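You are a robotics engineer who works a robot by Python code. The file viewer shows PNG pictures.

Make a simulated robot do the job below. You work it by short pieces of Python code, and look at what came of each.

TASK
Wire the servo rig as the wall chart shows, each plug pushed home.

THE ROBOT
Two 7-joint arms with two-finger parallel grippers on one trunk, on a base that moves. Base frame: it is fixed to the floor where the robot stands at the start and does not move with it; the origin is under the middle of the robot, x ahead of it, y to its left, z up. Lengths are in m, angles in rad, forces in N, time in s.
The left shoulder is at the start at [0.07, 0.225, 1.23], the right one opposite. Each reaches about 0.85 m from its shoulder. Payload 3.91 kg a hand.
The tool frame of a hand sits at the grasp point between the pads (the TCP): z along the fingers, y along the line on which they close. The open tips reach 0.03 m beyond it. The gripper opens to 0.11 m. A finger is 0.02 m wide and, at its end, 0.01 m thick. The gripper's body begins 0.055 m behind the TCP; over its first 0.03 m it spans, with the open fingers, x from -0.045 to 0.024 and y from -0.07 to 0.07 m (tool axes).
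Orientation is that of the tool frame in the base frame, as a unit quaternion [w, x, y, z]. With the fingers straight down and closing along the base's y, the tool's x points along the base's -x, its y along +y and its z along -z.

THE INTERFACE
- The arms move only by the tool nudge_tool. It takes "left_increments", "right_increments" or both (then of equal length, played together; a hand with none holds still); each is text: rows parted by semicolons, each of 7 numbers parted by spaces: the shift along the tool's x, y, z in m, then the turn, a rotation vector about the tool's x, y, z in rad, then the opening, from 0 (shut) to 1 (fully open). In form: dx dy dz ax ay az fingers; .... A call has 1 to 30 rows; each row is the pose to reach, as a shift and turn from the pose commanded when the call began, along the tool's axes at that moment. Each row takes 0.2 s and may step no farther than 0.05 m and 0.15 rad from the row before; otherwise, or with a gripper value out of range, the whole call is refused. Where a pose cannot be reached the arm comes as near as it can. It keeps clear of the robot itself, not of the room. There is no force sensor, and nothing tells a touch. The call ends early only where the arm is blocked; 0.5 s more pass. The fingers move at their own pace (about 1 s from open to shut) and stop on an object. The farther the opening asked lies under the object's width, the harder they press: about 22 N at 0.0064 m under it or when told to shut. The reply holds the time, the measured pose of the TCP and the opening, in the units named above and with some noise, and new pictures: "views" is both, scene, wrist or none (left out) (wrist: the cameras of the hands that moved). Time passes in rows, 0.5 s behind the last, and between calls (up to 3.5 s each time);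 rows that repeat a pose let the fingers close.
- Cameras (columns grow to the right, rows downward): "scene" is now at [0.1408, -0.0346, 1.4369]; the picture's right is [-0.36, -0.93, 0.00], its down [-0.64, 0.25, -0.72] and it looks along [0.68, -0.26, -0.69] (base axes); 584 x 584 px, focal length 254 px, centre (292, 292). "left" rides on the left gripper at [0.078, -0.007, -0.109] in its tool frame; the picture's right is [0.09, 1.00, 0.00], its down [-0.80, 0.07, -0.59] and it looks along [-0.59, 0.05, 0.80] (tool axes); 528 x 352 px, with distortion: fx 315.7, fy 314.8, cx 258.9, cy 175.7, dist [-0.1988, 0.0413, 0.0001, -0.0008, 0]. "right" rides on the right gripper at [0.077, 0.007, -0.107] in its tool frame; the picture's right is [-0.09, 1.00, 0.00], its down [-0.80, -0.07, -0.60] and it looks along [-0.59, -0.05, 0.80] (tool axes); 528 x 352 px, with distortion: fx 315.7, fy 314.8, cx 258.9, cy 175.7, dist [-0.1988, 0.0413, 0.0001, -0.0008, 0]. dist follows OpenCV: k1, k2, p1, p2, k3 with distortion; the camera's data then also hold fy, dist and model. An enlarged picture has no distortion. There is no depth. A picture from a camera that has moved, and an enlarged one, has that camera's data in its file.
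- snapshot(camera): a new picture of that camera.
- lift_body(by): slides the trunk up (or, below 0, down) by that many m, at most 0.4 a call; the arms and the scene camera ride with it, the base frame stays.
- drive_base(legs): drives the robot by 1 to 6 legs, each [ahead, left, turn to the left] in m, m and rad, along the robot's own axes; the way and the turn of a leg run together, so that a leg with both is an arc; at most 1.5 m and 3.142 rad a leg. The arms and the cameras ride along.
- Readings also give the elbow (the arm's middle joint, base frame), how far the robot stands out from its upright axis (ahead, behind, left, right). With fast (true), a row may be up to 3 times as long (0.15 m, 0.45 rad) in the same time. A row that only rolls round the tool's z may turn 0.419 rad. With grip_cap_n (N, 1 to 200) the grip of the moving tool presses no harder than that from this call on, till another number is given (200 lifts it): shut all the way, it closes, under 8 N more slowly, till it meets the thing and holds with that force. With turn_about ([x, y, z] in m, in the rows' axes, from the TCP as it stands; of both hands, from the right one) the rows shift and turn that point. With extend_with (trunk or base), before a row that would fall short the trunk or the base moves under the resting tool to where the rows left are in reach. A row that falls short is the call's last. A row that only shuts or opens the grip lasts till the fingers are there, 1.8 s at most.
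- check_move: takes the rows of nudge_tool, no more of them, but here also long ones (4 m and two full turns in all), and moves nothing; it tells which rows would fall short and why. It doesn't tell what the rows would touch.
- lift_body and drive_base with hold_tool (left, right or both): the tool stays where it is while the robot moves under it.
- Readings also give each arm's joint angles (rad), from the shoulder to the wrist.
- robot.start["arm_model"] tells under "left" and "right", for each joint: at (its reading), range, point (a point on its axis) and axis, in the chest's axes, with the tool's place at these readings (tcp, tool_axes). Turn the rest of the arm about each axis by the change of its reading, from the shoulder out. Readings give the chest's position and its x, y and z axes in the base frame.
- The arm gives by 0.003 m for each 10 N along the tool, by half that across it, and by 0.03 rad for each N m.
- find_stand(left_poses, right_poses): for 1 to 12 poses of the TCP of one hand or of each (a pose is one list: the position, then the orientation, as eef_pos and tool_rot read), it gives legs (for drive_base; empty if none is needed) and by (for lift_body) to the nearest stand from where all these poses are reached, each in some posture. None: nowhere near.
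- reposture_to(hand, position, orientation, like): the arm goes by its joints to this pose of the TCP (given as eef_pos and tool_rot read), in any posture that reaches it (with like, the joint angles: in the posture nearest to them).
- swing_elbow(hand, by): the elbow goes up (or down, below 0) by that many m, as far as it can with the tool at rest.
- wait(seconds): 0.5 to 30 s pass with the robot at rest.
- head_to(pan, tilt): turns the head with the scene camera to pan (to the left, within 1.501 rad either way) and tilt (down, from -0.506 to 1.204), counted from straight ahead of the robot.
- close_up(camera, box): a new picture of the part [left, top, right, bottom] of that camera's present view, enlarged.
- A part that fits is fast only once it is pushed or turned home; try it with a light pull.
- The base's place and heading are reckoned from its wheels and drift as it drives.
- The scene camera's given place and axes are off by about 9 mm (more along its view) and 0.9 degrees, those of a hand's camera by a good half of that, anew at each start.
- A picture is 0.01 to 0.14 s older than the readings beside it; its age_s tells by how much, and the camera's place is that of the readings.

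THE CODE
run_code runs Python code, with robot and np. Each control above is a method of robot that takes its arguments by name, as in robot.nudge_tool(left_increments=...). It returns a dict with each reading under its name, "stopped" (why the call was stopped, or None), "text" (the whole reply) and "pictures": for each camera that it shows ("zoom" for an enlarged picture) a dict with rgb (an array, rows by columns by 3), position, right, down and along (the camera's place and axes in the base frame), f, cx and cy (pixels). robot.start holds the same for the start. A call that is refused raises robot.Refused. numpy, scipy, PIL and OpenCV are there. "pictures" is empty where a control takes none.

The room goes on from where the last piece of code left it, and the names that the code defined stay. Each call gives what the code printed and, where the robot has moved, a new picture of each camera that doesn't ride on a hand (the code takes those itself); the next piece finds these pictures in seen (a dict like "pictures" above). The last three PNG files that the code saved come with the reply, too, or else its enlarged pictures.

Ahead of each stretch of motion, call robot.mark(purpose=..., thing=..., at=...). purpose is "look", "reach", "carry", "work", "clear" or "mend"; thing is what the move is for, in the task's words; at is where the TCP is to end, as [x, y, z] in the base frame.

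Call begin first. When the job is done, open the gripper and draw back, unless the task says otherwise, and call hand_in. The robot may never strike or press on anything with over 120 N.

Request:
begin()

```text
The code runs in /workdir/runs/start0.
time: 0.0
left_eef_pos: [0.5033, 0.1159, 1.1377]
left_tool_rot: [0.0, 0.0, 1.0, 0.001]
left_finger_gap: 0.1101
left_joint angles: [2.267, 0.407, -1.997, 1.573, -1.461, 0.627, 2.634]
left_elbow: [0.2939, 0.3257, 1.4069]
right_eef_pos: [0.3704, -0.353, 1.1811]
right_tool_rot: [0.0, 0.0, 1.0, 0.0]
right_finger_gap: 0.11
right_joint angles: [0.023, 2.29, 0.312, 2.039, -1.466, 0.777, 2.194]
right_elbow: [0.0851, -0.4505, 1.4316]
trunk travel left (down, up): [-0.725, 0.215]
robot x, y, heading: [-0.0031, 0.0006, 0.005]
stands out: [0.555, 0.265, 0.402, 0.529]
chest position: [0.004, -0.0001, 1.2304]
chest axes: [[1.0, 0.0, -0.0035], [0.0, 1.0, 0.001], [0.0035, -0.001, 1.0]]
head pan, tilt: [-0.37, 0.756]
at 0 s; pictures: scene
```

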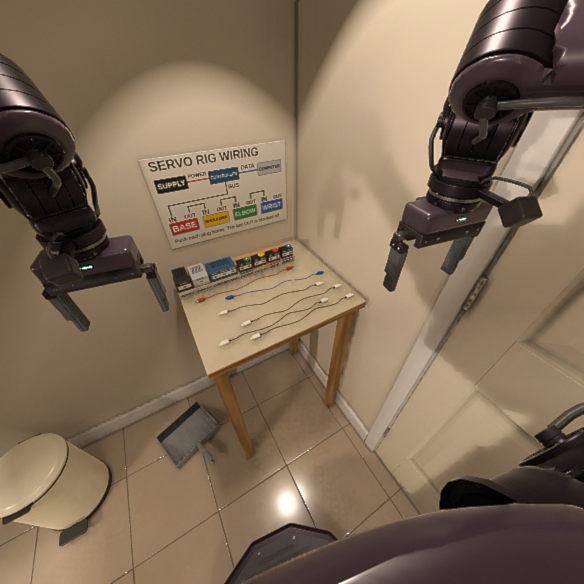

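```python
from PIL import Image
import cv2
print(robot.start.keys())
def save(p,name):
    Image.fromarray(p['rgb']).save(name)
r=robot.close_up(camera='scene',box=[130,130,300,260]); save(r['pictures']['zoom'],'a.png')
r=robot.close_up(camera='scene',box=[165,225,375,385]); save(r['pictures']['zoom'],'b.png')
r=robot.close_up(camera='scene',box=[165,225,305,315]); save(r['pictures']['zoom'],'c.png')
print(r['text'])
print({k:v for k,v in r['pictures']['zoom'].items() if k!='rgb'})
print(robot.start['arm_model'])
```

```text
dict_keys(['stopped', 'text', 'time', 'left_eef_pos', 'left_tool_rot', 'left_finger_gap', 'left_joint angles', 'left_elbow', 'right_eef_pos', 'right_tool_rot', 'right_finger_gap', 'right_joint angles', 'right_elbow', 'trunk travel left (down, up)', 'robot x, y, heading', 'stands out', 'chest position', 'chest axes', 'head pan, tilt', 'pictures', 'arm_model'])
4.17 times; it has an f, cx and cy of its own
{'position': array([ 0.1408, -0.0346,  1.4369]), 'right': array([-3.612e-01, -9.325e-01,  3.000e-04]), 'down': array([-0.6426,  0.2486, -0.7248]), 'along': array([ 0.6758, -0.262 , -0.689 ]), 'f': 1060.5, 'cx': 529.8, 'cy': 383.8, 'age_s': 0.046}
{'left': {'at': [2.26666, 0.40631, -1.99648, 1.57254, -1.46119, 0.6271, 2.6337], 'range': [[-1.15192, 2.96706], [-0.40143, 2.56563], [-2.56563, 2.56563], [0.03491, 2.51327], [-1.46608, 1.46608], [-2.00713, 2.00713], [-3.00197, 3.00197]], 'point': [[0.0657, 0.1563, 0.0003], [0.0657, 0.2263, 0.0002], [0.1289, 0.2619, 0.0534], [0.2874, 0.3283, 0.1758], [0.4553, 0.0975, 0.1636], [0.4942, 0.1188, 0.1031], [0.4945, 0.1188, 0.0481]], 'axis': [[0.0, -1.0, 0.001], [-0.6438, 0.0008, 0.7652], [-0.7029, -0.3958, -0.591], [0.4615, 0.3785, -0.8024], [-0.7039, -0.3943, -0.5908], [-0.4862, 0.8738, -0.0039], [-0.0062, 0.001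, 1.0]], 'slides': [False, False, False, False, False, False, False], 'tcp': [0.4953, 0.1186, -0.0869], 'tool_axes': [[-1.0, 0.0001, -0.0062], [0.0001, 1.0, -0.001], [0.0062, -0.001, -1.0]]}, 'right': {'at': [0.02269, 2.29074, 0.31224, 2.03924, -1.46608, 0.77685, 2.19318], 'range': [[-1.15192, 2.96706], [-0.40143, 2.56563], [-2.56563, 2.56563], [0.03491, 2.51327], [-1.46608, 1.46608], [-2.00713, 2.00713], [-3.00197, 3.00197]], 'point': [[0.0657, -0.1537, 0.0006], [0.0657, -0.2237, 0.0007], [0.0641, -0.2914, 0.06], [0.0794, -0.445, 0.2037], [0.3302, -0.3084, 0.1979], [0.3612, -0.3512, 0.1446], [0.3615, -0.3512, 0.0896]], 'axis': [[0.0, -1.0, 0.001], [-0.9997, 0.0, -0.0261], [-0.0172, -0.7512, 0.6599], [-0.3258, 0.6282, 0.7066], [0.4114, -0.5787, 0.7042], [0.8125, 0.583, 0.0044], [0.0062, -0.0011, -1.0]], 'slides': [False, False, False, False, False, False, False], 'tcp': [0.3624, -0.3514, -0.0454], 'tool_axes': [[-1.0, -0.0001, -0.0062], [-0.0001, 1.0, -0.0011], [0.0062, -0.0011, -1.0]]}}
at 0 s; pictures: a.png, b.png, c.png
```

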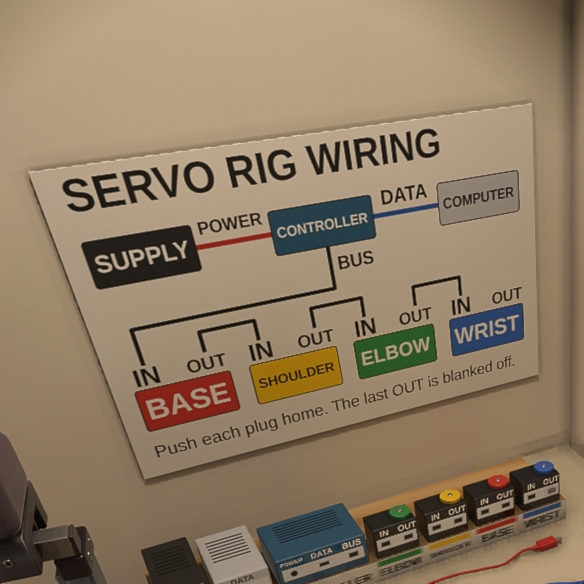

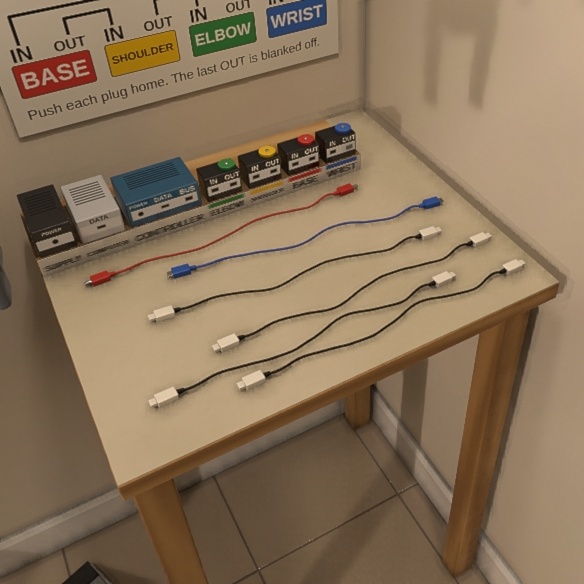

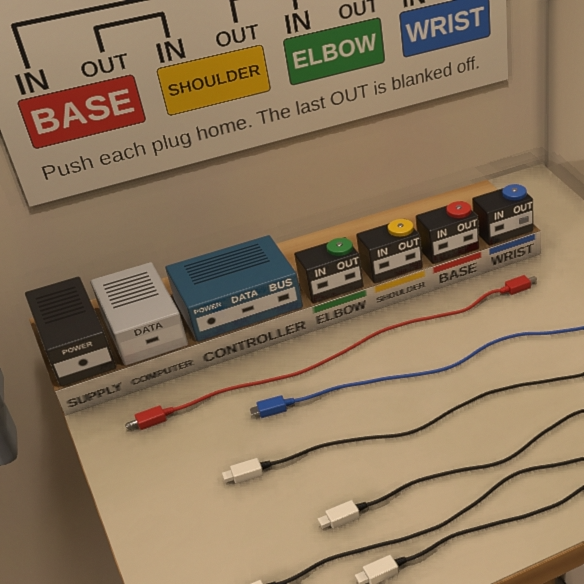

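```python
r=robot.close_up(camera='scene',box=[168,245,240,317]); save(r['pictures']['zoom'],'a.png'); Z1=r['pictures']['zoom']
r=robot.close_up(camera='scene',box=[230,225,305,300]); save(r['pictures']['zoom'],'b.png'); Z2=r['pictures']['zoom']
r=robot.close_up(camera='scene',box=[190,285,280,375]); save(r['pictures']['zoom'],'c.png'); Z3=r['pictures']['zoom']
print(r['text'])
```

```text
6.49 times; it has an f, cx and cy of its own
at 0 s; pictures: a.png, b.png, c.png
```

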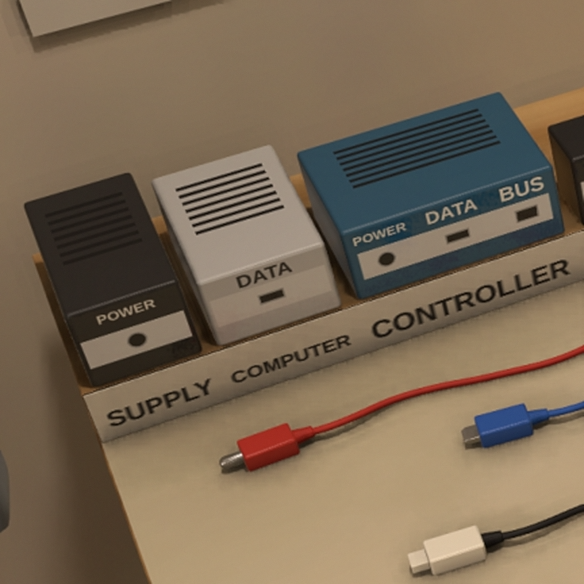

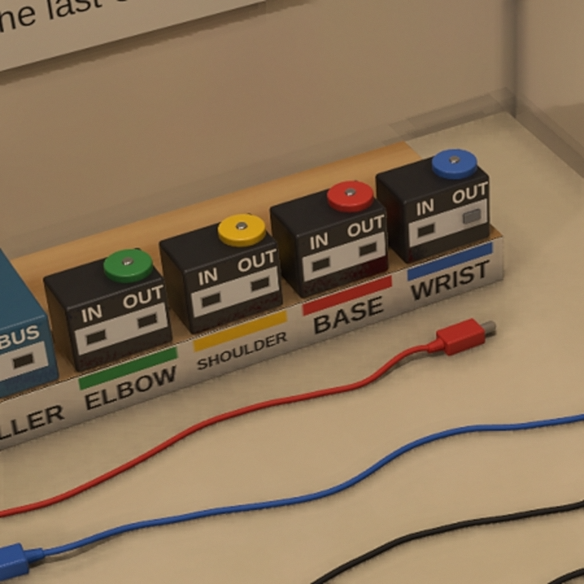

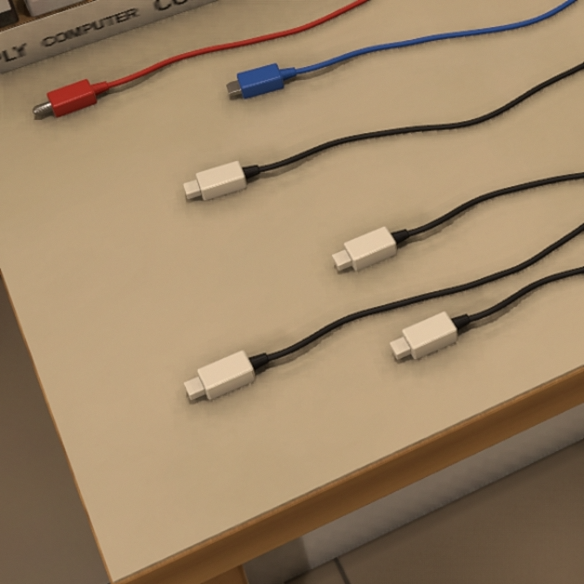

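```python
S0=robot.start['pictures']['scene']
def ray(p,u,v):
    x=(u-p['cx'])/p['f']; y=(v-p['cy'])/p.get('fy',p['f'])
    if 'dist' in p and p['dist'] is not None and np.any(p['dist']):
        K=np.array([[p['f'],0,p['cx']],[0,p.get('fy',p['f']),p['cy']],[0,0,1.]])
        q=cv2.undistortPointsIter(np.array([[[u,v]]],float),K,np.array(p['dist'],float),None,None,(3,50,1e-9))[0,0]
        x,y=q
    d=np.array(p['right'])*x+np.array(p['down'])*y+np.array(p['along'])
    return np.array(p['position'],float),d/np.linalg.norm(d)
def onz(p,u,v,z):
    o,d=ray(p,u,v); return o+d*(z-o[2])/d[2]
def proj(p,X):
    X=np.atleast_2d(np.array(X,float))-np.array(p['position'])
    c=np.stack([X@np.array(p['right']),X@np.array(p['down']),X@np.array(p['along'])],1)
    x=c[:,0]/c[:,2];y=c[:,1]/c[:,2]
    if 'dist' in p and p['dist'] is not None and np.any(p['dist']):
        k1,k2,p1,p2,k3=p['dist'];r2=x*x+y*y;s=1+k1*r2+k2*r2*r2+k3*r2**3
        x,y=x*s+2*p1*x*y+p2*(r2+2*x*x),y*s+p1*(r2+2*y*y)+2*p2*x*y
    return np.stack([p['cx']+p['f']*x,p['cy']+p.get('fy',p['f'])*y],1)
for uv in [(249,457),(329,406),(294,353)]: print(uv,onz(S0,*uv,0))
for z in [.7,.72,.75,.8]:
    print(z,[onz(S0,*uv,z).round(3) for uv in [(208,376),(367,304),(296,240),(176,288)]])
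L=robot.snapshot(camera='left')['pictures']['left'];R=robot.snapshot(camera='right')['pictures']['right']
save(L,'a.png');save(R,'b.png')
print({k:v for k,v in L.items() if k!='rgb'})
r=robot.close_up(camera='scene',box=[150,240,390,480]); save(r['pictures']['zoom'],'c.png'); Z4=r['pictures']['zoom']
```

```text
(249, 457) [0.53709345 0.03616599 0.        ]
(329, 406) [ 6.15572325e-01 -4.40219479e-01 -2.22044605e-16]
(294, 353) [ 1.00460226 -0.38374896  0.        ]
0.7 [array([0.603, 0.067, 0.7  ]), array([ 0.69, -0.57,  0.7 ]), array([ 1.233, -0.481,  0.7  ]), array([1.066, 0.139, 0.7  ])]
0.72 [array([0.591, 0.064, 0.72 ]), array([ 0.675, -0.555,  0.72 ]), array([ 1.204, -0.469,  0.72 ]), array([1.041, 0.134, 0.72 ])]
0.75 [array([0.572, 0.06 , 0.75 ]), array([ 0.653, -0.534,  0.75 ]), array([ 1.159, -0.451,  0.75 ]), array([1.003, 0.127, 0.75 ])]
0.8 [array([0.541, 0.053, 0.8  ]), array([ 0.615, -0.497,  0.8  ]), array([ 1.085, -0.42 ,  0.8  ]), array([0.94 , 0.115, 0.8  ])]
{'position': array([0.426 , 0.1084, 1.2485]), 'right': array([-0.0882,  0.9961,  0.0012]), 'down': array([0.8021, 0.0703, 0.593 ]), 'along': array([ 0.5906,  0.0533, -0.8051]), 'f': 315.7, 'cx': 258.9, 'cy': 175.7, 'fy': 314.8, 'dist': array([-1.988e-01,  4.130e-02,  1.000e-04, -8.000e-04,  0.000e+00]), 'model': 'radial', 'age_s': 0.039}
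at 0 s; pictures: a.png, b.png, c.png
```

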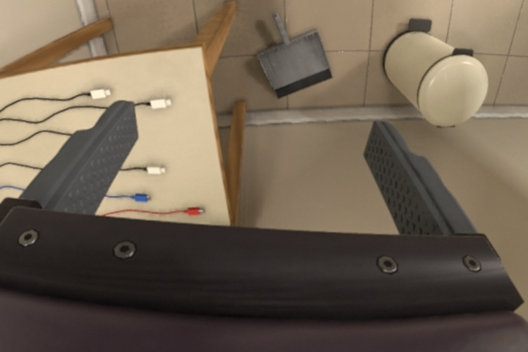

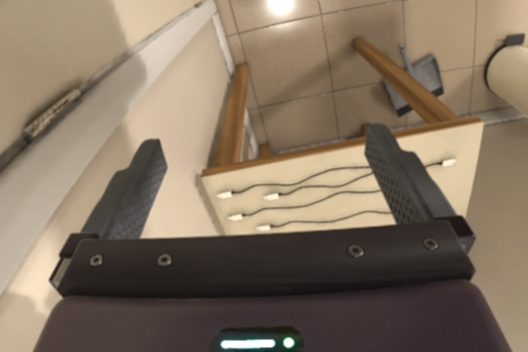

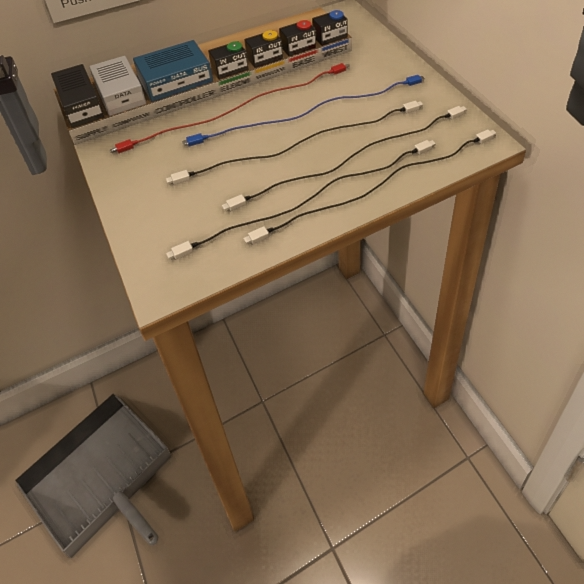

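```python
def tri(obs):
    A=np.zeros((3,3));b=np.zeros(3);rs=[]
    for p,u,v in obs:
        o,d=ray(p,u,v);M=np.eye(3)-np.outer(d,d);A+=M;b+=M@o;rs.append((o,M))
    X=np.linalg.solve(A,b)
    return X,[round(float(np.linalg.norm(M@(X-o))),4) for o,M in rs]
np.set_printoptions(precision=4,suppress=True,linewidth=160)
print('FL',tri([(Z4,140,330),(L,202,45),(R,484,122)]))
print('FR',tri([(Z4,524,153),(R,201,175)]))
print('plug w3 L',tri([(Z4,181,248),(L,160,103),(R,448,162)]))
print('plug w4 L',tri([(Z4,258,234),(L,99,94)]))
print('plug w1 L',tri([(Z4,180,177),(L,154,170)]))
print('plug blue L',tri([(Z4,196,140),(L,141,197)]))
print('plug red L',tri([(Z4,124,146),(L,193,211)]))
print('plug w4 R',tri([(Z4,485,135),(R,225,195)]))
print('plug w3 R',tri([(Z4,424,146),(R,271,197)]))
print('plug w2 R',tri([(Z4,456,112),(R,236,217)]))
print('plug w1 R',tri([(Z4,412,106),(R,264,228)]))
```

```text
FL (array([0.5373, 0.0452, 0.819 ]), [0.0092, 0.0071, 0.0128])
FR (array([ 0.6188, -0.4854,  0.8166]), [0.0074, 0.0074])
plug w3 L (array([ 0.6206, -0.0154,  0.8268]), [0.008, 0.0051, 0.0088])
plug w4 L (array([ 0.5964, -0.101 ,  0.8402]), [0.0048, 0.0048])
plug w1 L (array([ 0.7215, -0.0308,  0.8412]), [0.0059, 0.0059])
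plug blue L (array([ 0.7847, -0.0628,  0.838 ]), [0.0053, 0.0053])
plug red L (array([0.7993, 0.0301, 0.847 ]), [0.0058, 0.0058])
plug w4 R (array([ 0.6592, -0.4448,  0.8298]), [0.0075, 0.0075])
plug w3 R (array([ 0.6784, -0.3593,  0.8214]), [0.0078, 0.0078])
plug w2 R (array([ 0.7183, -0.4315,  0.8287]), [0.0078, 0.0078])
plug w1 R (array([ 0.7562, -0.3783,  0.8266]), [0.008, 0.008])
at 0 s; pictures: none, as the robot has not moved
```

```python
zt=0.82
FL=onz(Z4,140,330,zt);FR=onz(Z4,524,153,zt)
print(FL,FR,np.linalg.norm(FR-FL))
eu=(FR-FL)/np.linalg.norm(FR-FL);ev=np.array([-eu[1],eu[0],0]);print(eu,ev,np.arctan2(ev[1],ev[0]))
def uvz(X): return np.array([(X-FL)@eu,(X-FL)@ev,X[2]])
print('rig bottom L',uvz(onz(Z1,104,443,zt)),'R',uvz(onz(Z2,503,279,zt)), 'far corner',uvz(onz(Z2,511,114,zt)))
for n,uv in dict(redL=(124,146),redR=(338,68),blueL=(196,140),blueR=(415,79),w1L=(180,177),w1R=(412,106),w2L=(235,202),w2R=(456,112),w3L=(181,248),w3R=(424,146),w4L=(258,234),w4R=(485,135)).items():
    print(n,uvz(onz(Z4,*uv,zt+.006)))
for uv in [(527,490),(455,398),(365,262),(555,525)]: print('wall floor',uvz(onz(Z4,*uv,0)))
for uv in [(372,452),(420,505)]: print('wall floor',uvz(onz(S0,*uv,0)))
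print('legs',uvz(onz(Z4,237,530,0)),uvz(onz(Z4,254,520,0)),uvz(onz(Z4,437,406,0)))
print('dustpan',uvz(onz(Z4,155,542,0.02)),uvz(onz(Z4,70,557,0.0)),'bin',uvz(onz(S0,60,545,0.01)),uvz(onz(S0,108,490,0.0)))
print('robot',uvz(np.zeros(3)))
print('base front',onz(S0,290,525,0.25),onz(S0,290,525,0.3),onz(S0,335,535,0.3))
def onplane(p,u,v,P0,n):
    o,d=ray(p,u,v);return o+d*((P0-o)@n)/(d@n)
P0=onz(Z1,104,443,zt)+ev*0.003
for n,(p,u,v) in dict(sup=(Z1,137,340),comp=(Z1,271,296),cp=(Z1,387,259),cd=(Z1,457,235),cb=(Z1,526,214),ei=(Z2,96,337),eo=(Z2,148,321),si=(Z2,210,300),so=(Z2,260,285),bi=(Z2,321,263),bo=(Z2,368,249),wi=(Z2,426,230),wo=(Z2,471,216)).items():
    print(n,uvz(onplane(p,u,v,P0,ev)))
```

```text
[0.5295 0.0516 0.82  ] [ 0.607  -0.4805  0.82  ] 0.5377102290268274
[ 0.1441 -0.9896  0.    ] [0.9896 0.1441 0.    ] 0.14460794639589325
rig bottom L [-0.0005  0.3216  0.82  ] R [0.4477 0.3221 0.82  ] far corner [0.5308 0.4574 0.82  ]
redL [0.0586 0.2793 0.826 ]
redR [0.4015 0.286  0.826 ]
blueL [0.1496 0.2415 0.826 ]
blueR [0.4927 0.2028 0.826 ]
w1L [0.1077 0.1856 0.826 ]
w1R [0.4532 0.1524 0.826 ]
w2L [0.1548 0.1102 0.826 ]
w2R [0.5021 0.1095 0.826 ]
w3L [0.0723 0.0761 0.826 ]
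w3R [0.421  0.0747 0.826 ]
w4L [0.1602 0.0499 0.826 ]
w4R [0.5086 0.0504 0.826 ]
wall floor [ 0.5618 -0.2242  0.    ]
wall floor [0.546  0.0033 0.    ]
wall floor [0.5546 0.4234 0.    ]
wall floor [ 0.5681 -0.3002  0.    ]
wall floor [ 0.5532 -0.2734  0.    ]
wall floor [ 0.5961 -0.5295  0.    ]
legs [0.0083 0.0059 0.    ] [0.0448 0.0053 0.    ] [0.4992 0.0088 0.    ]
dustpan [-0.1381  0.0601  0.02  ] [-0.2919  0.1235  0.    ] bin [-0.7547  0.0911  0.01  ] [-0.5866  0.1984  0.    ]
robot [-0.0253 -0.5314  0.    ]
base front [ 0.2194 -0.0581  0.25  ] [ 0.2161 -0.0571  0.3   ] [ 0.1411 -0.1844  0.3   ]
sup [0.0263 0.3246 0.8643]
comp [0.0817 0.3246 0.8645]
cp [0.1316 0.3246 0.8642]
cd [0.1629 0.3246 0.8648]
cb [0.1942 0.3246 0.8641]
ei [0.2303 0.3246 0.8642]
eo [0.2562 0.3246 0.8637]
si [0.2879 0.3246 0.8642]
so [0.314  0.3246 0.8635]
bi [0.3467 0.3246 0.8648]
bo [0.3723 0.3246 0.864 ]
wi [0.4046 0.3246 0.8641]
wo [0.4303 0.3246 0.8638]
at 0 s; pictures: none, as the robot has not moved
```

```python
def cu(cam,box,name=None):
    p=robot.close_up(camera=cam,box=[float(b) for b in box])['pictures']['zoom']
    if name: save(p,name)
    return p
A=cu('left',[110,70,198,128],'a.png')
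B=cu('left',[125,160,213,218],'b.png')
C=cu('left',[340,105,490,245],'c.png')
print(A['rgb'].shape,{k:v for k,v in A.items() if k!='rgb'})
```

```text
(354, 528, 3) {'position': array([0.426 , 0.1084, 1.2485]), 'right': array([-0.0882,  0.9961,  0.0012]), 'down': array([0.8021, 0.0703, 0.593 ]), 'along': array([ 0.5906,  0.0533, -0.8051]), 'f': 1693.5, 'cx': 858.2, 'cy': 612.7, 'age_s': 0.039}
at 0 s; pictures: a.png, b.png, c.png
```

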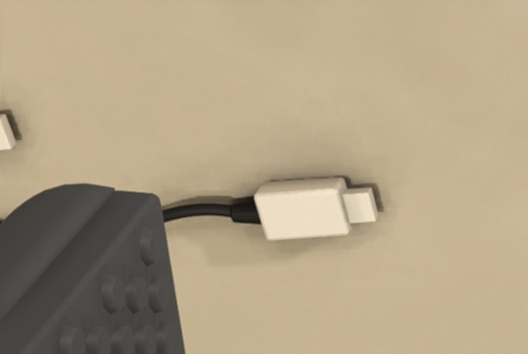

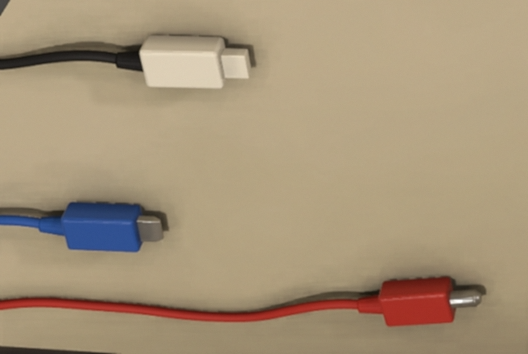

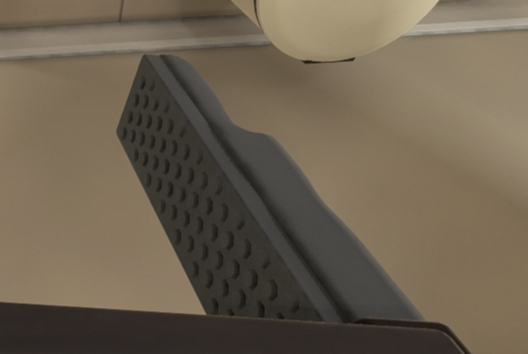

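```python
def d(p,a,b,z): return np.linalg.norm(onz(p,*a,z)-onz(p,*b,z))
z=0.832
print('white len',d(A,(255,195),(343,188),z),'wid',d(A,(257,193),(267,240),z),'tongue len',d(A,(345,195),(372,193),z-.003),'wid',d(A,(372,193),(377,221),z-.003))
print('white len',d(B,(140,50),(220,48),z),'wid',d(B,(146,50),(150,87),z))
print('blue',d(B,(62,218),(137,218),z),d(B,(66,216),(68,250),z),'red',d(B,(383,295),(451,293),z),d(B,(384,295),(386,325),z),d(B,(452,297),(481,295),z-.004))
# finger profile in tool frame (left cam)
from scipy.spatial.transform import Rotation as Rot
def Rq(q): return Rot.from_quat([q[1],q[2],q[3],q[0]]).as_matrix()
Rl=Rq(robot.start['left_tool_rot']);pl=np.array(robot.start['left_eef_pos'])
def intool(p,u,v,axis,val):
    o,dd=ray(p,u,v);o=Rl.T@(o-pl);dd=Rl.T@dd;return o+dd*(val-o[axis])/dd[axis]
for uv in [(145,55),(117,132),(208,313),(322,320)]: print('pad',intool(C,*uv,1,0.055))
for uv in [(145,55),(160,55),(190,62),(215,100),(235,126),(272,137),(325,205),(420,320)]: print('edge',intool(C,*uv,0,0.01))
print('other finger',intool(A,160,197,1,-0.055))
```

```text
white len 0.023149076057015484 wid 0.012970027680487096 tongue len 0.007138647742254879 wid 0.007727979937280177
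white len 0.022833854406450547 wid 0.013079871058645842
blue 0.0228206817299397 0.01395658415127878 red 0.02152841206705904 0.012994388967072142 0.009357250518151132
pad [0.0156 0.055  0.0251]
pad [-0.0046  0.055   0.0259]
pad [-0.0047  0.055  -0.0304]
pad [ 0.0152  0.055  -0.0498]
edge [0.01   0.0607 0.0375]
edge [0.01   0.0645 0.0382]
edge [0.01   0.0709 0.0357]
edge [0.01   0.0697 0.0178]
edge [0.01   0.0697 0.0074]
edge [0.01   0.0759 0.0042]
edge [ 0.01    0.0752 -0.0174]
edge [ 0.01    0.0752 -0.0436]
other finger [ 0.0228 -0.055   0.0096]
at 0 s; pictures: none, as the robot has not moved
```

```python
from scipy.optimize import least_squares
AM=robot.start['arm_model']
def fk(side,q):
    m=AM[side];Rr=np.eye(3);t=np.zeros(3);pts=[];axs=[]
    for i in range(7):
        p=np.array(m['point'][i]);a=np.array(m['axis'][i]);a=a/np.linalg.norm(a)
        pts.append(Rr@p+t);axs.append(Rr@a)
        Ri=Rot.from_rotvec(a*(q[i]-m['at'][i])).as_matrix()
        t=Rr@(p-Ri@p)+t;Rr=Rr@Ri
    return Rr@np.array(m['tcp'])+t,Rr@np.array(m['tool_axes']).T,np.array(pts),np.array(axs)
def Rz(a): return Rot.from_rotvec([0,0,a]).as_matrix()
def Ry(a): return Rot.from_rotvec([0,a,0]).as_matrix()
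RD=np.diag([-1.,1,-1])
def toolR(yaw,tilt): return Rz(yaw)@Ry(-tilt)@RD     # fingers lean toward the yaw direction
print(toolR(0,.3))
def ik(side,P,Rt,q0,w=0.002,qref=None):
    rg=np.array(AM[side]['range']);q=np.clip(np.array(q0,float),rg[:,0]+1e-3,rg[:,1]-1e-3)
    qref=q.copy() if qref is None else qref
    def f(q):
        p,Rr,_,_=fk(side,q)
        return np.r_[p-P,0.2*Rot.from_matrix(Rt@Rr.T).as_rotvec(),w*(q-qref)]
    def J(q):
        p,Rr,pts,axs=fk(side,q)
        return np.vstack([np.cross(axs,p-pts).T,-0.2*axs.T,w*np.eye(7)])
    s=least_squares(f,q,jac=J,bounds=(rg[:,0],rg[:,1]),max_nfev=60)
    return s.x,np.linalg.norm(s.fun[:6])
PL=dict(redL=(.0586,.279),redR=(.4015,.286),blueL=(.15,.2415),blueR=(.493,.203),w1L=(.108,.186),w1R=(.453,.152),w2L=(.155,.11),w2R=(.502,.11),w3L=(.072,.076),w3R=(.421,.075),w4L=(.16,.05),w4R=(.509,.05))
def keyposes(tilt):
    K={}
    for n,(u,v) in PL.items():
        Rt=toolR(np.pi/2 if n[-1]=='L' else -np.pi/2,tilt);K[n]=(np.array([v,-u,.825])-Rt[:,2]*.026,Rt)
    for n,u in dict(s0=.026,s1=.2,s2=.405).items():
        Rt=toolR(0,tilt);K[n]=(np.array([.31,-u,.864])-Rt[:,2]*.026,Rt)
    return K
def test(side,uc,vc,hd,zc,tilt,q0,qref=None,w=.002):
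    C=np.array([vc,-uc,zc]);Rc=Rz(hd)
    for n,(P,Rt) in keyposes(tilt).items():
        q,e=ik(side,Rc.T@(P-C),Rc.T@Rt,q0,w=w,qref=qref)
        el=Rc@fk(side,q)[2][3]+C
        print(n,round(e,4),q.round(2),'elbow u,v,z',np.array([-el[1],el[0],el[2]]).round(2))
test('right',-.06,-.30,0,1.23,.26,AM['right']['at'])
print()
test('right',-.06,-.30,0,1.23,.26,[.8,.3,0,1,0,-1.3,0])
```

```text
[[-0.9553  0.      0.2955]
 [ 0.      1.      0.    ]
 [-0.2955  0.     -0.9553]]
redL 0.0784 [-1.15  2.57  0.58  1.67 -0.37  0.3   1.17] elbow u,v,z [0.32 0.01 1.32]
redR 0.0002 [ 1.03  0.61 -0.64  0.62 -1.41 -0.97  2.84] elbow u,v,z [ 0.33 -0.01  1.12]
blueL 0.0272 [-1.15  2.57  0.44  1.6  -0.37  0.42  1.09] elbow u,v,z [0.32 0.01 1.32]
blueR 0.0001 [ 0.83  0.94 -0.66  0.94 -1.47 -0.74  2.89] elbow u,v,z [ 0.4  -0.09  1.12]
w1L 0.0152 [-1.15  2.57  0.5   1.76 -0.43  0.3   1.16] elbow u,v,z [0.32 0.01 1.32]
w1R 0.0235 [ 0.44  1.06 -0.38  1.34 -1.47 -0.7   3.  ] elbow u,v,z [ 0.42 -0.15  1.1 ]
w2L 0.0 [-1.05  2.43  0.36  1.97 -0.43  0.21  1.08] elbow u,v,z [ 0.35 -0.02  1.33]
w2R 0.0077 [ 0.28  1.18 -0.28  1.38 -1.47 -0.62  3.  ] elbow u,v,z [ 0.44 -0.18  1.12]
w3L 0.0 [-1.14  2.57  0.52  2.08 -0.45  0.05  1.3 ] elbow u,v,z [0.32 0.01 1.32]
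w3R 0.0402 [-0.23  0.98  0.24  1.76 -1.47 -0.8   3.  ] elbow u,v,z [ 0.42 -0.25  1.07]
w4L 0.0001 [-0.99  2.3   0.29  2.15 -0.46  0.07  1.03] elbow u,v,z [ 0.38 -0.05  1.33]
w4R 0.0068 [-0.26  1.19  0.23  1.58 -1.47 -0.62  3.  ] elbow u,v,z [ 0.44 -0.24  1.12]
s0 0.0914 [-1.15  2.57  0.76  1.75 -0.57 -0.    2.7 ] elbow u,v,z [0.32 0.01 1.32]
s1 0.0179 [-1.15  2.57  0.56  1.53 -0.6   0.16  2.54] elbow u,v,z [0.32 0.01 1.32]
s2 0.0003 [-1.15  2.51  0.14  1.2  -0.27  0.5   2.41] elbow u,v,z [ 0.34 -0.    1.31]

redL 0.0 [ 0.56 -0.27  0.36  1.21 -0.74 -1.79 -1.01] elbow u,v,z [ 0.09 -0.06  0.99]
redR 0.0 [ 0.64  0.31 -0.07  1.    0.71 -1.63  0.73] elbow u,v,z [ 0.26 -0.05  1.01]
blueL 0.0001 [ 0.48 -0.26  0.54  1.42 -0.67 -1.91 -1.29] elbow u,v,z [ 0.1  -0.08  0.98]
blueR 0.0 [ 0.4   0.42  0.19  1.23  0.65 -1.66  0.59] elbow u,v,z [ 0.29 -0.11  0.99]
w1L 0.0001 [ 0.26 -0.38  0.41  1.69 -0.58 -1.94 -1.33] elbow u,v,z [ 0.06 -0.14  0.96]
w1R 0.0 [ 0.16  0.41  0.19  1.55  0.64 -1.77  0.69] elbow u,v,z [ 0.29 -0.17  0.96]
w2L 0.0001 [ 0.06 -0.4   0.45  1.97 -0.38 -1.99 -1.65] elbow u,v,z [ 0.05 -0.2   0.95]
w2R 0.0 [ 0.08  0.39  0.38  1.58  0.6  -1.73  0.57] elbow u,v,z [ 0.29 -0.19  0.96]
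w3L 0.0001 [-0.18 -0.4   0.13  2.08 -0.33 -1.91 -1.46] elbow u,v,z [ 0.05 -0.26  0.95]
w3R 0.0 [-0.14  0.36  0.27  1.88  0.58 -1.81  0.79] elbow u,v,z [ 0.27 -0.25  0.95]
w4L 0.0001 [-0.16 -0.4   0.37  2.16 -0.18 -1.97 -1.83] elbow u,v,z [ 0.05 -0.26  0.95]
w4R 0.0 [-0.07  0.32  0.53  1.75  0.54 -1.74  0.53] elbow u,v,z [ 0.27 -0.24  0.95]
s0 0.0 [ 0.49 -0.07 -0.33  1.4   0.12 -1.65  0.21] elbow u,v,z [ 0.14 -0.08  0.98]
s1 0.0 [ 0.43  0.01  0.09  1.49 -0.02 -1.66 -0.07] elbow u,v,z [ 0.17 -0.09  0.97]
s2 0.0 [ 0.61  0.2   0.51  1.2  -0.22 -1.6  -0.32] elbow u,v,z [ 0.23 -0.05  1.  ]
at 0 s; pictures: none, as the robot has not moved
```

```python
for zc in (1.23,1.32):
    print(zc);test('right',-.11,-.29,0,zc,.21,[.8,.3,0,1,0,-1.3,0],qref=np.array([.6,.3,0,1.2,0,-1.4,0]))
C=np.array([-.29,.11,1.30])
Rt=toolR(np.pi/2,.21);P=np.array([.279,-.059,.825+.1])-Rt[:,2]*.026
q1,e=ik('right',P-C,Rt,[.6,.3,0,1.2,0,-1.4,0]);print(q1,e)
q0=np.array(AM['right']['at'])
for s in np.linspace(0,1,11):
    p,Rr,pts,_=fk('right',q0+(q1-q0)*s)
    f=lambda x:np.array([-(x+C)[1],(x+C)[0],(x+C)[2]]).round(2)
    print(round(s,1),'tcp',f(p),'elbow',f(pts[3]),'wrist',f(pts[5]),Rr[:,2].round(2))
```

```text
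1.23
redL 0.0 [ 0.52 -0.23  0.38  1.3  -0.68 -1.84 -1.13] elbow u,v,z [ 0.05 -0.06  0.99]
redR 0.0 [ 0.66  0.35  0.1   0.94  0.58 -1.59  0.7 ] elbow u,v,z [ 0.22 -0.04  1.02]
blueL 0.0001 [ 0.46 -0.2   0.57  1.45 -0.64 -1.93 -1.39] elbow u,v,z [ 0.06 -0.08  0.97]
blueR 0.0 [ 0.47  0.44  0.34  1.1   0.54 -1.61  0.53] elbow u,v,z [ 0.25 -0.08  1.  ]
w1L 0.0001 [ 0.25 -0.32  0.46  1.73 -0.54 -1.96 -1.44] elbow u,v,z [ 0.03 -0.13  0.96]
w1R 0.0 [ 0.22  0.39  0.36  1.44  0.57 -1.73  0.57] elbow u,v,z [ 0.24 -0.15  0.97]
w2L 0.0001 [ 0.09 -0.36  0.56  1.98 -0.43 -2.01 -1.71] elbow u,v,z [ 0.02 -0.18  0.95]
w2R 0.0 [ 0.18  0.4   0.54  1.44  0.52 -1.71  0.45] elbow u,v,z [ 0.24 -0.16  0.97]
w3L 0.0001 [-0.17 -0.4   0.26  2.13 -0.38 -1.95 -1.54] elbow u,v,z [ 0.   -0.25  0.95]
w3R 0.0 [-0.07  0.31  0.46  1.78  0.53 -1.8   0.61] elbow u,v,z [ 0.21 -0.22  0.95]
w4L 0.0001 [-0.1  -0.4   0.53  2.16 -0.27 -2.   -1.89] elbow u,v,z [ 0.01 -0.24  0.95]
w4R 0.0 [ 0.04  0.34  0.68  1.6   0.48 -1.73  0.39] elbow u,v,z [ 0.23 -0.2   0.95]
s0 0.0 [ 0.46 -0.04 -0.21  1.46  0.08 -1.71  0.14] elbow u,v,z [ 0.1  -0.07  0.97]
s1 0.0 [ 0.46  0.04  0.2   1.46 -0.05 -1.71 -0.15] elbow u,v,z [ 0.13 -0.07  0.97]
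s2 0.0 [ 0.67  0.3   0.55  1.05 -0.24 -1.6  -0.38] elbow u,v,z [ 0.21 -0.03  1.02]
1.32
redL 0.0 [ 0.53 -0.03  0.24  0.97 -0.94 -1.5  -0.81] elbow u,v,z [ 0.11 -0.05  1.07]
redR 0.0 [ 0.71  0.28  0.21  0.64  0.48 -1.29  0.76] elbow u,v,z [ 0.2  -0.02  1.12]
blueL 0.0001 [ 0.44 -0.04  0.53  1.14 -1.   -1.64 -1.02] elbow u,v,z [ 0.11 -0.08  1.06]
blueR 0.0 [ 0.52  0.37  0.44  0.84  0.46 -1.33  0.56] elbow u,v,z [ 0.23 -0.07  1.09]
w1L 0.0001 [ 0.23 -0.22  0.5   1.47 -0.86 -1.72 -1.16] elbow u,v,z [ 0.06 -0.14  1.04]
w1R 0.0 [ 0.26  0.27  0.44  1.22  0.58 -1.46  0.5 ] elbow u,v,z [ 0.2  -0.13  1.05]
w2L 0.0001 [ 0.08 -0.33  0.68  1.73 -0.79 -1.78 -1.46] elbow u,v,z [ 0.03 -0.19  1.04]
w2R 0.0 [ 0.23  0.29  0.61  1.22  0.51 -1.44  0.41] elbow u,v,z [ 0.21 -0.14  1.05]
w3L 0.0001 [-0.16 -0.39  0.41  1.88 -0.77 -1.71 -1.27] elbow u,v,z [ 0.01 -0.25  1.04]
w3R 0.0 [-0.02  0.17  0.48  1.57  0.62 -1.53  0.47] elbow u,v,z [ 0.18 -0.21  1.03]
w4L 0.0001 [-0.13 -0.4   0.63  1.94 -0.47 -1.75 -1.78] elbow u,v,z [ 0.01 -0.24  1.04]
w4R 0.0 [ 0.1   0.23  0.74  1.39  0.49 -1.46  0.33] elbow u,v,z [ 0.2  -0.18  1.03]
s0 0.0 [ 0.4  -0.05 -0.2   1.28  0.07 -1.48  0.14] elbow u,v,z [ 0.1  -0.09  1.05]
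s1 0.0 [ 0.4   0.05  0.2   1.28 -0.11 -1.48 -0.1 ] elbow u,v,z [ 0.13 -0.09  1.05]
s2 0.0 [ 0.64  0.34  0.5   0.81 -0.3  -1.35 -0.31] elbow u,v,z [ 0.22 -0.04  1.11]
[ 0.5392 -0.2543  0.3774  1.3655 -0.604  -1.9186 -1.1953] 4.55832411094785e-05
0.0 tcp [0.24 0.07 1.25] elbow [ 0.34 -0.21  1.5 ] wrist [0.24 0.07 1.44] [ 0.01 -0.   -1.  ]
0.1 tcp [0.27 0.14 1.26] elbow [ 0.38 -0.22  1.44] wrist [0.28 0.08 1.44] [ 0.31  0.09 -0.95]
0.2 tcp [0.3  0.19 1.27] elbow [ 0.41 -0.21  1.37] wrist [0.32 0.08 1.42] [ 0.57  0.13 -0.81]
0.3 tcp [0.33 0.24 1.27] elbow [ 0.41 -0.2   1.3 ] wrist [0.35 0.1  1.39] [ 0.76  0.1  -0.64]
0.4 tcp [0.37 0.28 1.25] elbow [ 0.4  -0.19  1.23] wrist [0.37 0.11 1.35] [ 0.86 -0.01 -0.5 ]
0.5 tcp [0.41 0.3  1.22] elbow [ 0.37 -0.16  1.16] wrist [0.38 0.13 1.3 ] [ 0.88 -0.14 -0.46]
0.6 tcp [0.41 0.32 1.15] elbow [ 0.33 -0.14  1.11] wrist [0.37 0.16 1.25] [ 0.82 -0.24 -0.53]
0.7 tcp [0.38 0.33 1.08] elbow [ 0.27 -0.11  1.07] wrist [0.33 0.19 1.21] [ 0.69 -0.25 -0.68]
0.8 tcp [0.3  0.33 1.01] elbow [ 0.2  -0.08  1.05] wrist [0.28 0.23 1.17] [ 0.52 -0.15 -0.84]
0.9 tcp [0.19 0.31 0.96] elbow [ 0.12 -0.07  1.04] wrist [0.2  0.26 1.14] [ 0.28  0.02 -0.96]
1.0 tcp [0.06 0.28 0.95] elbow [ 0.05 -0.06  1.06] wrist [0.1  0.28 1.14] [ 0.    0.21 -0.98]
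at 0 s; pictures: none, as the robot has not moved
```

```python
T=FL+eu*(-.11)+ev*(-.295);print(T)
x0,y0,h0=robot.start['robot x, y, heading'];dh=0.1446-h0
dl=Rz(-(h0+dh/2))@np.array([T[0]-x0,T[1]-y0,0]);print(dl,dh)
robot.mark(purpose='reach',thing='red power cable',at=[float(x) for x in FL+eu*.059+ev*.279+[0,0,.1]])
r=robot.drive_base(legs=[[float(dl[0]),float(dl[1]),float(dh)]]);print(r['text'])
r=robot.lift_body(by=0.06);print(r['text'])
```

```text
[0.2217 0.1179 0.82  ]
[0.2329 0.1002 0.    ] 0.1396
time: 2.7
left_eef_pos: [0.7039, 0.2991, 1.1389]
left_tool_rot: [-0.001, -0.069, 0.998, 0.0]
left_finger_gap: 0.1101
left_joint angles: [2.267, 0.407, -1.997, 1.574, -1.463, 0.628, 2.634]
left_elbow: [0.4641, 0.4787, 1.4031]
right_eef_pos: [0.6369, -0.1852, 1.1808]
right_tool_rot: [-0.001, -0.07, 0.998, 0.001]
right_finger_gap: 0.11
right_joint angles: [0.023, 2.292, 0.311, 2.039, -1.468, 0.778, 2.19]
right_elbow: [0.3672, -0.3161, 1.4341]
trunk travel left (down, up): [-0.725, 0.215]
robot x, y, heading: [0.2254, 0.1151, 0.138]
stands out: [0.555, 0.265, 0.402, 0.529]
chest position: [0.2259, 0.1146, 1.2298]
chest axes: [[0.9905, 0.1373, -0.0037], [-0.1373, 0.9905, 0.0008], [0.0038, -0.0003, 1.0]]
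head pan, tilt: [-0.37, 0.756]
time: 4.0
left_eef_pos: [0.7036, 0.2974, 1.1993]
left_tool_rot: [-0.001, -0.069, 0.998, 0.0]
left_finger_gap: 0.1101
left_joint angles: [2.265, 0.407, -1.997, 1.574, -1.461, 0.627, 2.635]
left_elbow: [0.4676, 0.4786, 1.4639]
right_eef_pos: [0.6378, -0.1861, 1.2399]
right_tool_rot: [-0.001, -0.07, 0.998, 0.001]
right_finger_gap: 0.11
right_joint angles: [0.023, 2.292, 0.307, 2.04, -1.463, 0.778, 2.192]
right_elbow: [0.3642, -0.3126, 1.493]
trunk travel left (down, up): [-0.785, 0.155]
robot x, y, heading: [0.2254, 0.115, 0.138]
stands out: [0.555, 0.265, 0.401, 0.529]
chest position: [0.2272, 0.1119, 1.2905]
chest axes: [[0.9905, 0.1372, -0.0038], [-0.1372, 0.9905, 0.0011], [0.0039, -0.0006, 1.0]]
head pan, tilt: [-0.37, 0.756]
at 4 s; pictures: scene
```

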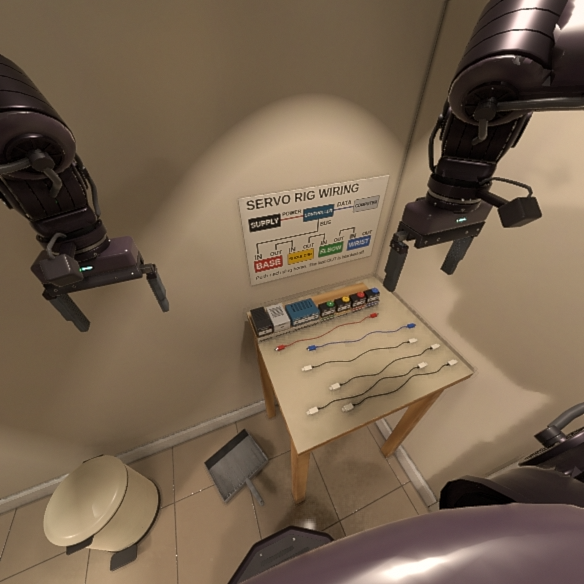

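```python
rs=[robot.snapshot(camera='right') for i in range(6)]
print(rs[0]['text'], rs[0].keys())
for r in rs:
    p=r['pictures']['right'];print(p['position'],p['along'],p['right'],p['age_s'])
R1=rs[0]['pictures']['right'];save(R1,'a.png')
L1=robot.snapshot(camera='left')['pictures']['left'];save(L1,'b.png')
Z5=cu('scene',[240,255,480,495],'c.png')
```

```text
taken dict_keys(['stopped', 'text', 'taken', 'pictures'])
[ 0.5613 -0.1887  1.3477] [ 0.5906  0.0298 -0.8064] [-0.0485  0.9988  0.0014] 0.051
[ 0.5613 -0.1887  1.3477] [ 0.5906  0.0298 -0.8064] [-0.0485  0.9988  0.0014] 0.051
[ 0.5613 -0.1887  1.3477] [ 0.5906  0.0298 -0.8064] [-0.0485  0.9988  0.0014] 0.051
[ 0.5613 -0.1887  1.3477] [ 0.5906  0.0298 -0.8064] [-0.0485  0.9988  0.0014] 0.051
[ 0.5613 -0.1887  1.3477] [ 0.5906  0.0298 -0.8064] [-0.0485  0.9988  0.0014] 0.051
[ 0.5613 -0.1887  1.3477] [ 0.5906  0.0298 -0.8064] [-0.0485  0.9988  0.0014] 0.051
at 4 s; pictures: a.png, b.png, c.png
```

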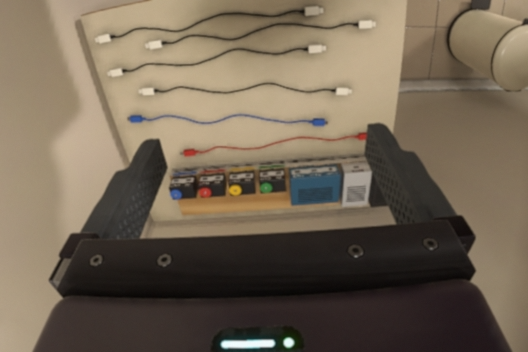

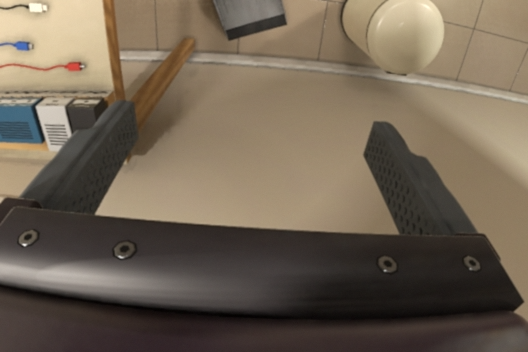

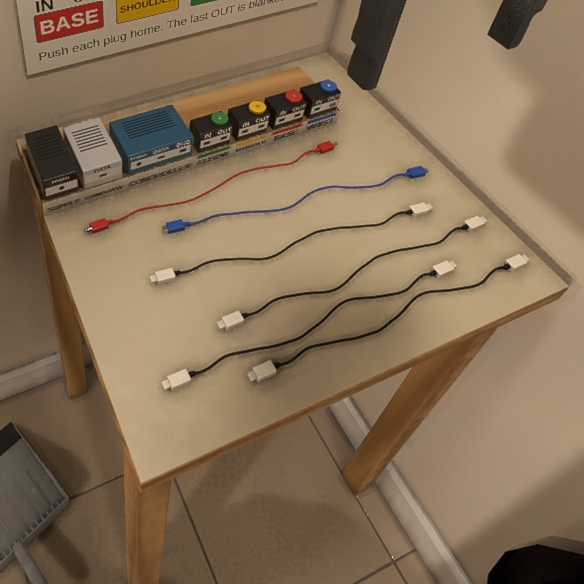

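```python
RA=cu('right',[160,145,248,204],'a.png')
RB=cu('right',[222,145,310,204],'b.png')
RC=cu('right',[290,125,378,184],'c.png')
st1=r=robot.lift_body if False else None
print({k:v for k,v in RA.items() if k!='rgb'})
```

```text
{'position': array([ 0.5613, -0.1887,  1.3477]), 'right': array([-0.0485,  0.9988,  0.0014]), 'down': array([0.8055, 0.0383, 0.5913]), 'along': array([ 0.5906,  0.0298, -0.8064]), 'f': 1849.7, 'cx': 591.6, 'cy': 184.1, 'age_s': 0.051}
at 4 s; pictures: a.png, b.png, c.png
```

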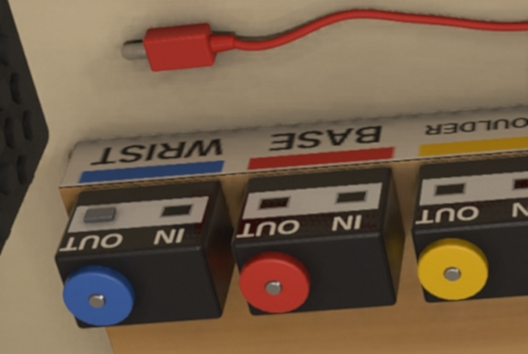

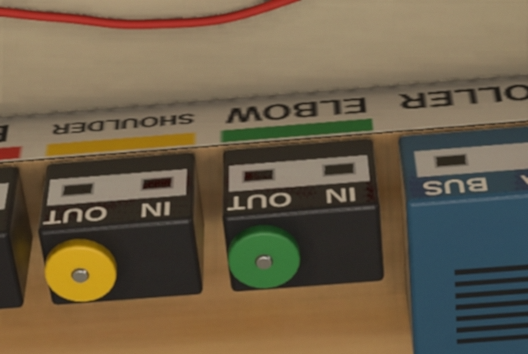

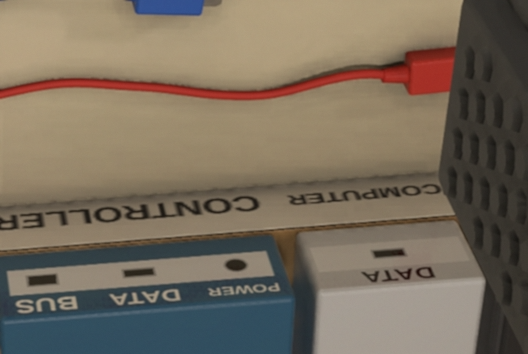

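```python
FA=cu('right',[100,130,220,210],'a.png')
FB=cu('right',[335,115,455,195],'b.png')
LA=cu('left',[0,30,130,160],'c.png')
```

```text
at 4 s; pictures: a.png, b.png, c.png
```

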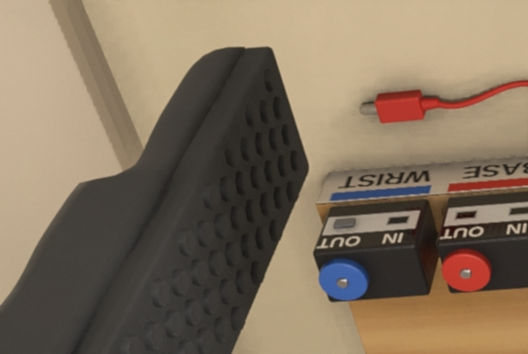

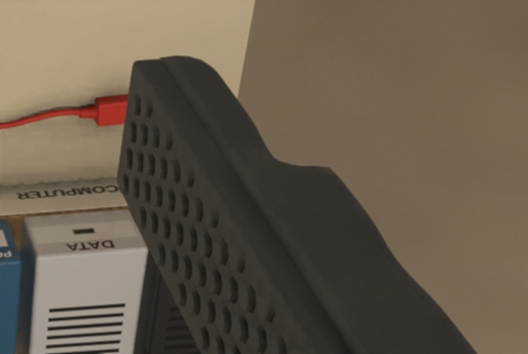

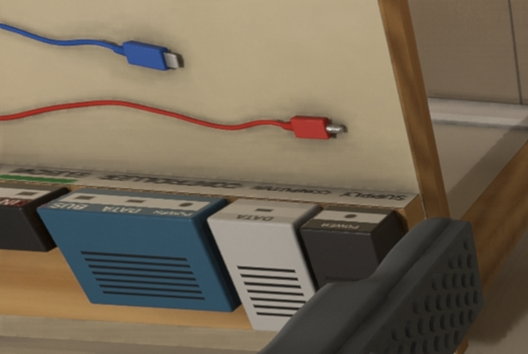

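```python
def camR(p): return np.array([p['right'],p['down'],p['along']]).T
S=robot.start
print(r if r else '')
Rr0=Rq(S['right_tool_rot']);pr0=np.array(S['right_eef_pos'])
print('mount from start',Rr0.T@(R['position']-pr0));print(Rr0.T@camR(R))
Rr1=Rq([-0.001,-0.07,0.998,0.001]);pr1=np.array([0.6378,-0.1861,1.2399])
print('mount now',Rr1.T@(R1['position']-pr1));print(Rr1.T@camR(R1))
MR=Rr0.T@camR(R); Mt=Rr0.T@(R['position']-pr0)
def cray(p,u,v):
    o,dd=ray(p,u,v);return camR(p).T@dd
def pairdepth(d1,d2,gap):
    # two points differing by gap along tool y
    d1=MR@d1;d2=MR@d2
    s,res,_,_=np.linalg.lstsq(np.c_[-d1,d2],np.array([0,gap,0]),rcond=None)
    return Mt+d1*s[0],Mt+d2*s[1]
print(pairdepth(cray(FA,270,48),cray(FB,134,62),.11))
print(pairdepth(cray(FA,309,168),cray(FB,118,185),.11))
for n,o in dict(comp=[(RC,388,253),(LA,263,210),(Z5,101,174)],cp=[(RC,236,265),(LA,186,205),(Z5,135,165)],sup=[(LA,349,216),(Z5,62,186)],redL=[(LA,310,127),(Z5,98,225),(FB,117,110)]).items():
    X,e=tri(o);print(n,X,uvz(X),e)
print(uvz(tri([(RC,388,253),(LA,263,210)])[0]),uvz(tri([(RC,236,265),(LA,186,205)])[0]))
```

```text
mount from start [ 0.078   0.0053 -0.1076]
[[-0.088  -0.802  -0.5908]
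 [ 0.9961 -0.0707 -0.0524]
 [ 0.0002 -0.5931  0.8051]]
mount now [ 0.0763  0.0083 -0.1076]
[[-0.0914 -0.8019 -0.5905]
 [ 0.9958 -0.0733 -0.0547]
 [ 0.0006 -0.5929  0.8052]]
(array([ 0.0014, -0.0549,  0.0362]), array([0.0008, 0.0551, 0.0359]))
(array([-0.0174, -0.0548,  0.0364]), array([-0.0184,  0.0552,  0.0357]))
comp [0.8697 0.0093 0.8738] [0.0909 0.3306 0.8738] [0.0089, 0.0042, 0.0097]
cp [ 0.8756 -0.0379  0.8745] [0.1384 0.3297 0.8745] [0.0094, 0.0045, 0.0114]
sup [0.8525 0.066  0.88  ] [0.0322 0.3217 0.88  ] [0.0041, 0.0041]
redL [0.8236 0.025  0.833 ] [0.0687 0.2872 0.833 ] [0.0044, 0.0104, 0.0108]
[0.0944 0.3315 0.8785] [0.1421 0.331  0.8799]
at 4 s; pictures: none, as the robot has not moved
```

```python
for n,(p,u,v) in dict(suptop=(Z1,68,314),comptop=(Z1,202,282),comptop2=(Z1,324,246),ctop=(Z1,345,235),ctop2=(Z1,555,171),stop=(Z2,65,312),wtop=(Z2,407,202),cbot=(Z1,360,299),plinth=(Z1,84,392)).items():
    print(n,uvz(onplane(p,u,v,P0,ev)))
print('horn',tri([(Z2,127,262),(Z5,219,117)]))
print('horn',uvz(tri([(RB,264,262),(Z5,219,117)])[0]),uvz(tri([(RB,340,169),(Z5,208,142)])[0]))
print('horn',uvz(tri([(RB,264,262),(Z2,127,262)])[0]),uvz(tri([(RB,340,169),(Z2,96,337)])[0]))
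# corrected right camera (translation only for now)
dcam=Rr1@np.array([.0084,0,-.006])
R1c=dict(R1);R1c['position']=R1['position']+dcam
RCc=dict(RC);RCc['position']=RC['position']+dcam
FBc=dict(FB);FBc['position']=FB['position']+dcam
for z in (.82,.83,.84): print(z,onz(FBc,117,110,z),onz(LA,310,127,z),onz(Z5,98,225,z))
```

```text
suptop [0.0059 0.3246 0.8875]
comptop [0.0577 0.3246 0.8825]
comptop2 [0.1081 0.3246 0.8811]
ctop [0.1175 0.3246 0.8832]
ctop2 [0.2105 0.3246 0.8818]
stop [0.2179 0.3246 0.8835]
wtop [0.3946 0.3246 0.8842]
cbot [0.1162 0.3246 0.8479]
plinth [0.     0.3246 0.847 ]
horn (array([ 0.9033, -0.1544,  0.8907]), [0.0034, 0.0034])
horn [0.2635 0.3518 0.8912] [0.2382 0.3324 0.8714]
horn [0.2673 0.3881 0.8547] [0.2397 0.3685 0.8318]
0.82 [0.8375 0.0319 0.82  ] [0.8267 0.0139 0.82  ] [0.8215 0.0293 0.82  ]
0.83 [0.8322 0.0277 0.83  ] [0.8227 0.0194 0.83  ] [0.8148 0.0303 0.83  ]
0.84 [0.8269 0.0236 0.84  ] [0.8186 0.0249 0.84  ] [0.808  0.0313 0.84  ]
at 4 s; pictures: none, as the robot has not moved
```

```python
a=onz(LA,345,129,.83)-onz(LA,283,123,.83);yawp=np.arctan2(a[1],a[0]);print(yawp-0.1446)
TILT=0.21
def quat(Rm):
    q=Rot.from_matrix(Rm).as_quat();return [float(q[3]),float(q[0]),float(q[1]),float(q[2])]
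Rt=toolR(0.1446+np.pi/2,TILT)
P=np.array([.825,.022,.83+.075])-Rt[:,2]*.026
Cc=np.array([0.2265,0.1135,1.2905]);Rc=Rz(.138)
q1,e=ik('right',Rc.T@(P-Cc),Rc.T@Rt,[.53,-.03,.24,1.1,-.8,-1.6,-.9]);print(P,q1,e)
robot.mark(purpose='reach',thing='red power cable, left plug',at=[float(x) for x in P])
try:
    r=robot.reposture_to(hand='right',position=[float(x) for x in P],orientation=quat(Rt),like=[float(x) for x in q1]);print(r['text'])
    R2=robot.snapshot(camera='right')['pictures']['right'];save(R2,'a.png')
except robot.Refused as ex: print('refused',ex)
```

```text
1.5541777462857786
[0.8258 0.0166 0.9304] [ 0.6021 -0.2346  0.4484  1.2471 -0.8014 -1.8915 -1.0478] 1.5592094882017325e-05
time: 10.1
left_eef_pos: [0.7041, 0.2993, 1.1999]
left_tool_rot: [-0.001, -0.069, 0.998, 0.0]
left_finger_gap: 0.1101
left_joint angles: [2.269, 0.41, -1.993, 1.58, -1.463, 0.627, 2.637]
left_elbow: [0.4657, 0.4789, 1.4649]
right_eef_pos: [0.8262, 0.0174, 0.9303]
right_tool_rot: [-0.071, 0.752, -0.65, -0.079]
right_finger_gap: 0.11
right_joint angles: [0.599, -0.253, 0.469, 1.276, -0.838, -1.908, -1.03]
right_elbow: [0.4929, -0.0128, 1.0587]
trunk travel left (down, up): [-0.785, 0.155]
robot x, y, heading: [0.2254, 0.115, 0.138]
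stands out: [0.655, 0.265, 0.404, 0.31]
chest position: [0.2283, 0.1151, 1.2892]
chest axes: [[0.9905, 0.1372, -0.0046], [-0.1372, 0.9905, -0.0001], [0.0045, 0.0007, 1.0]]
head pan, tilt: [-0.37, 0.756]
at 10 s; pictures: scene, a.png
```

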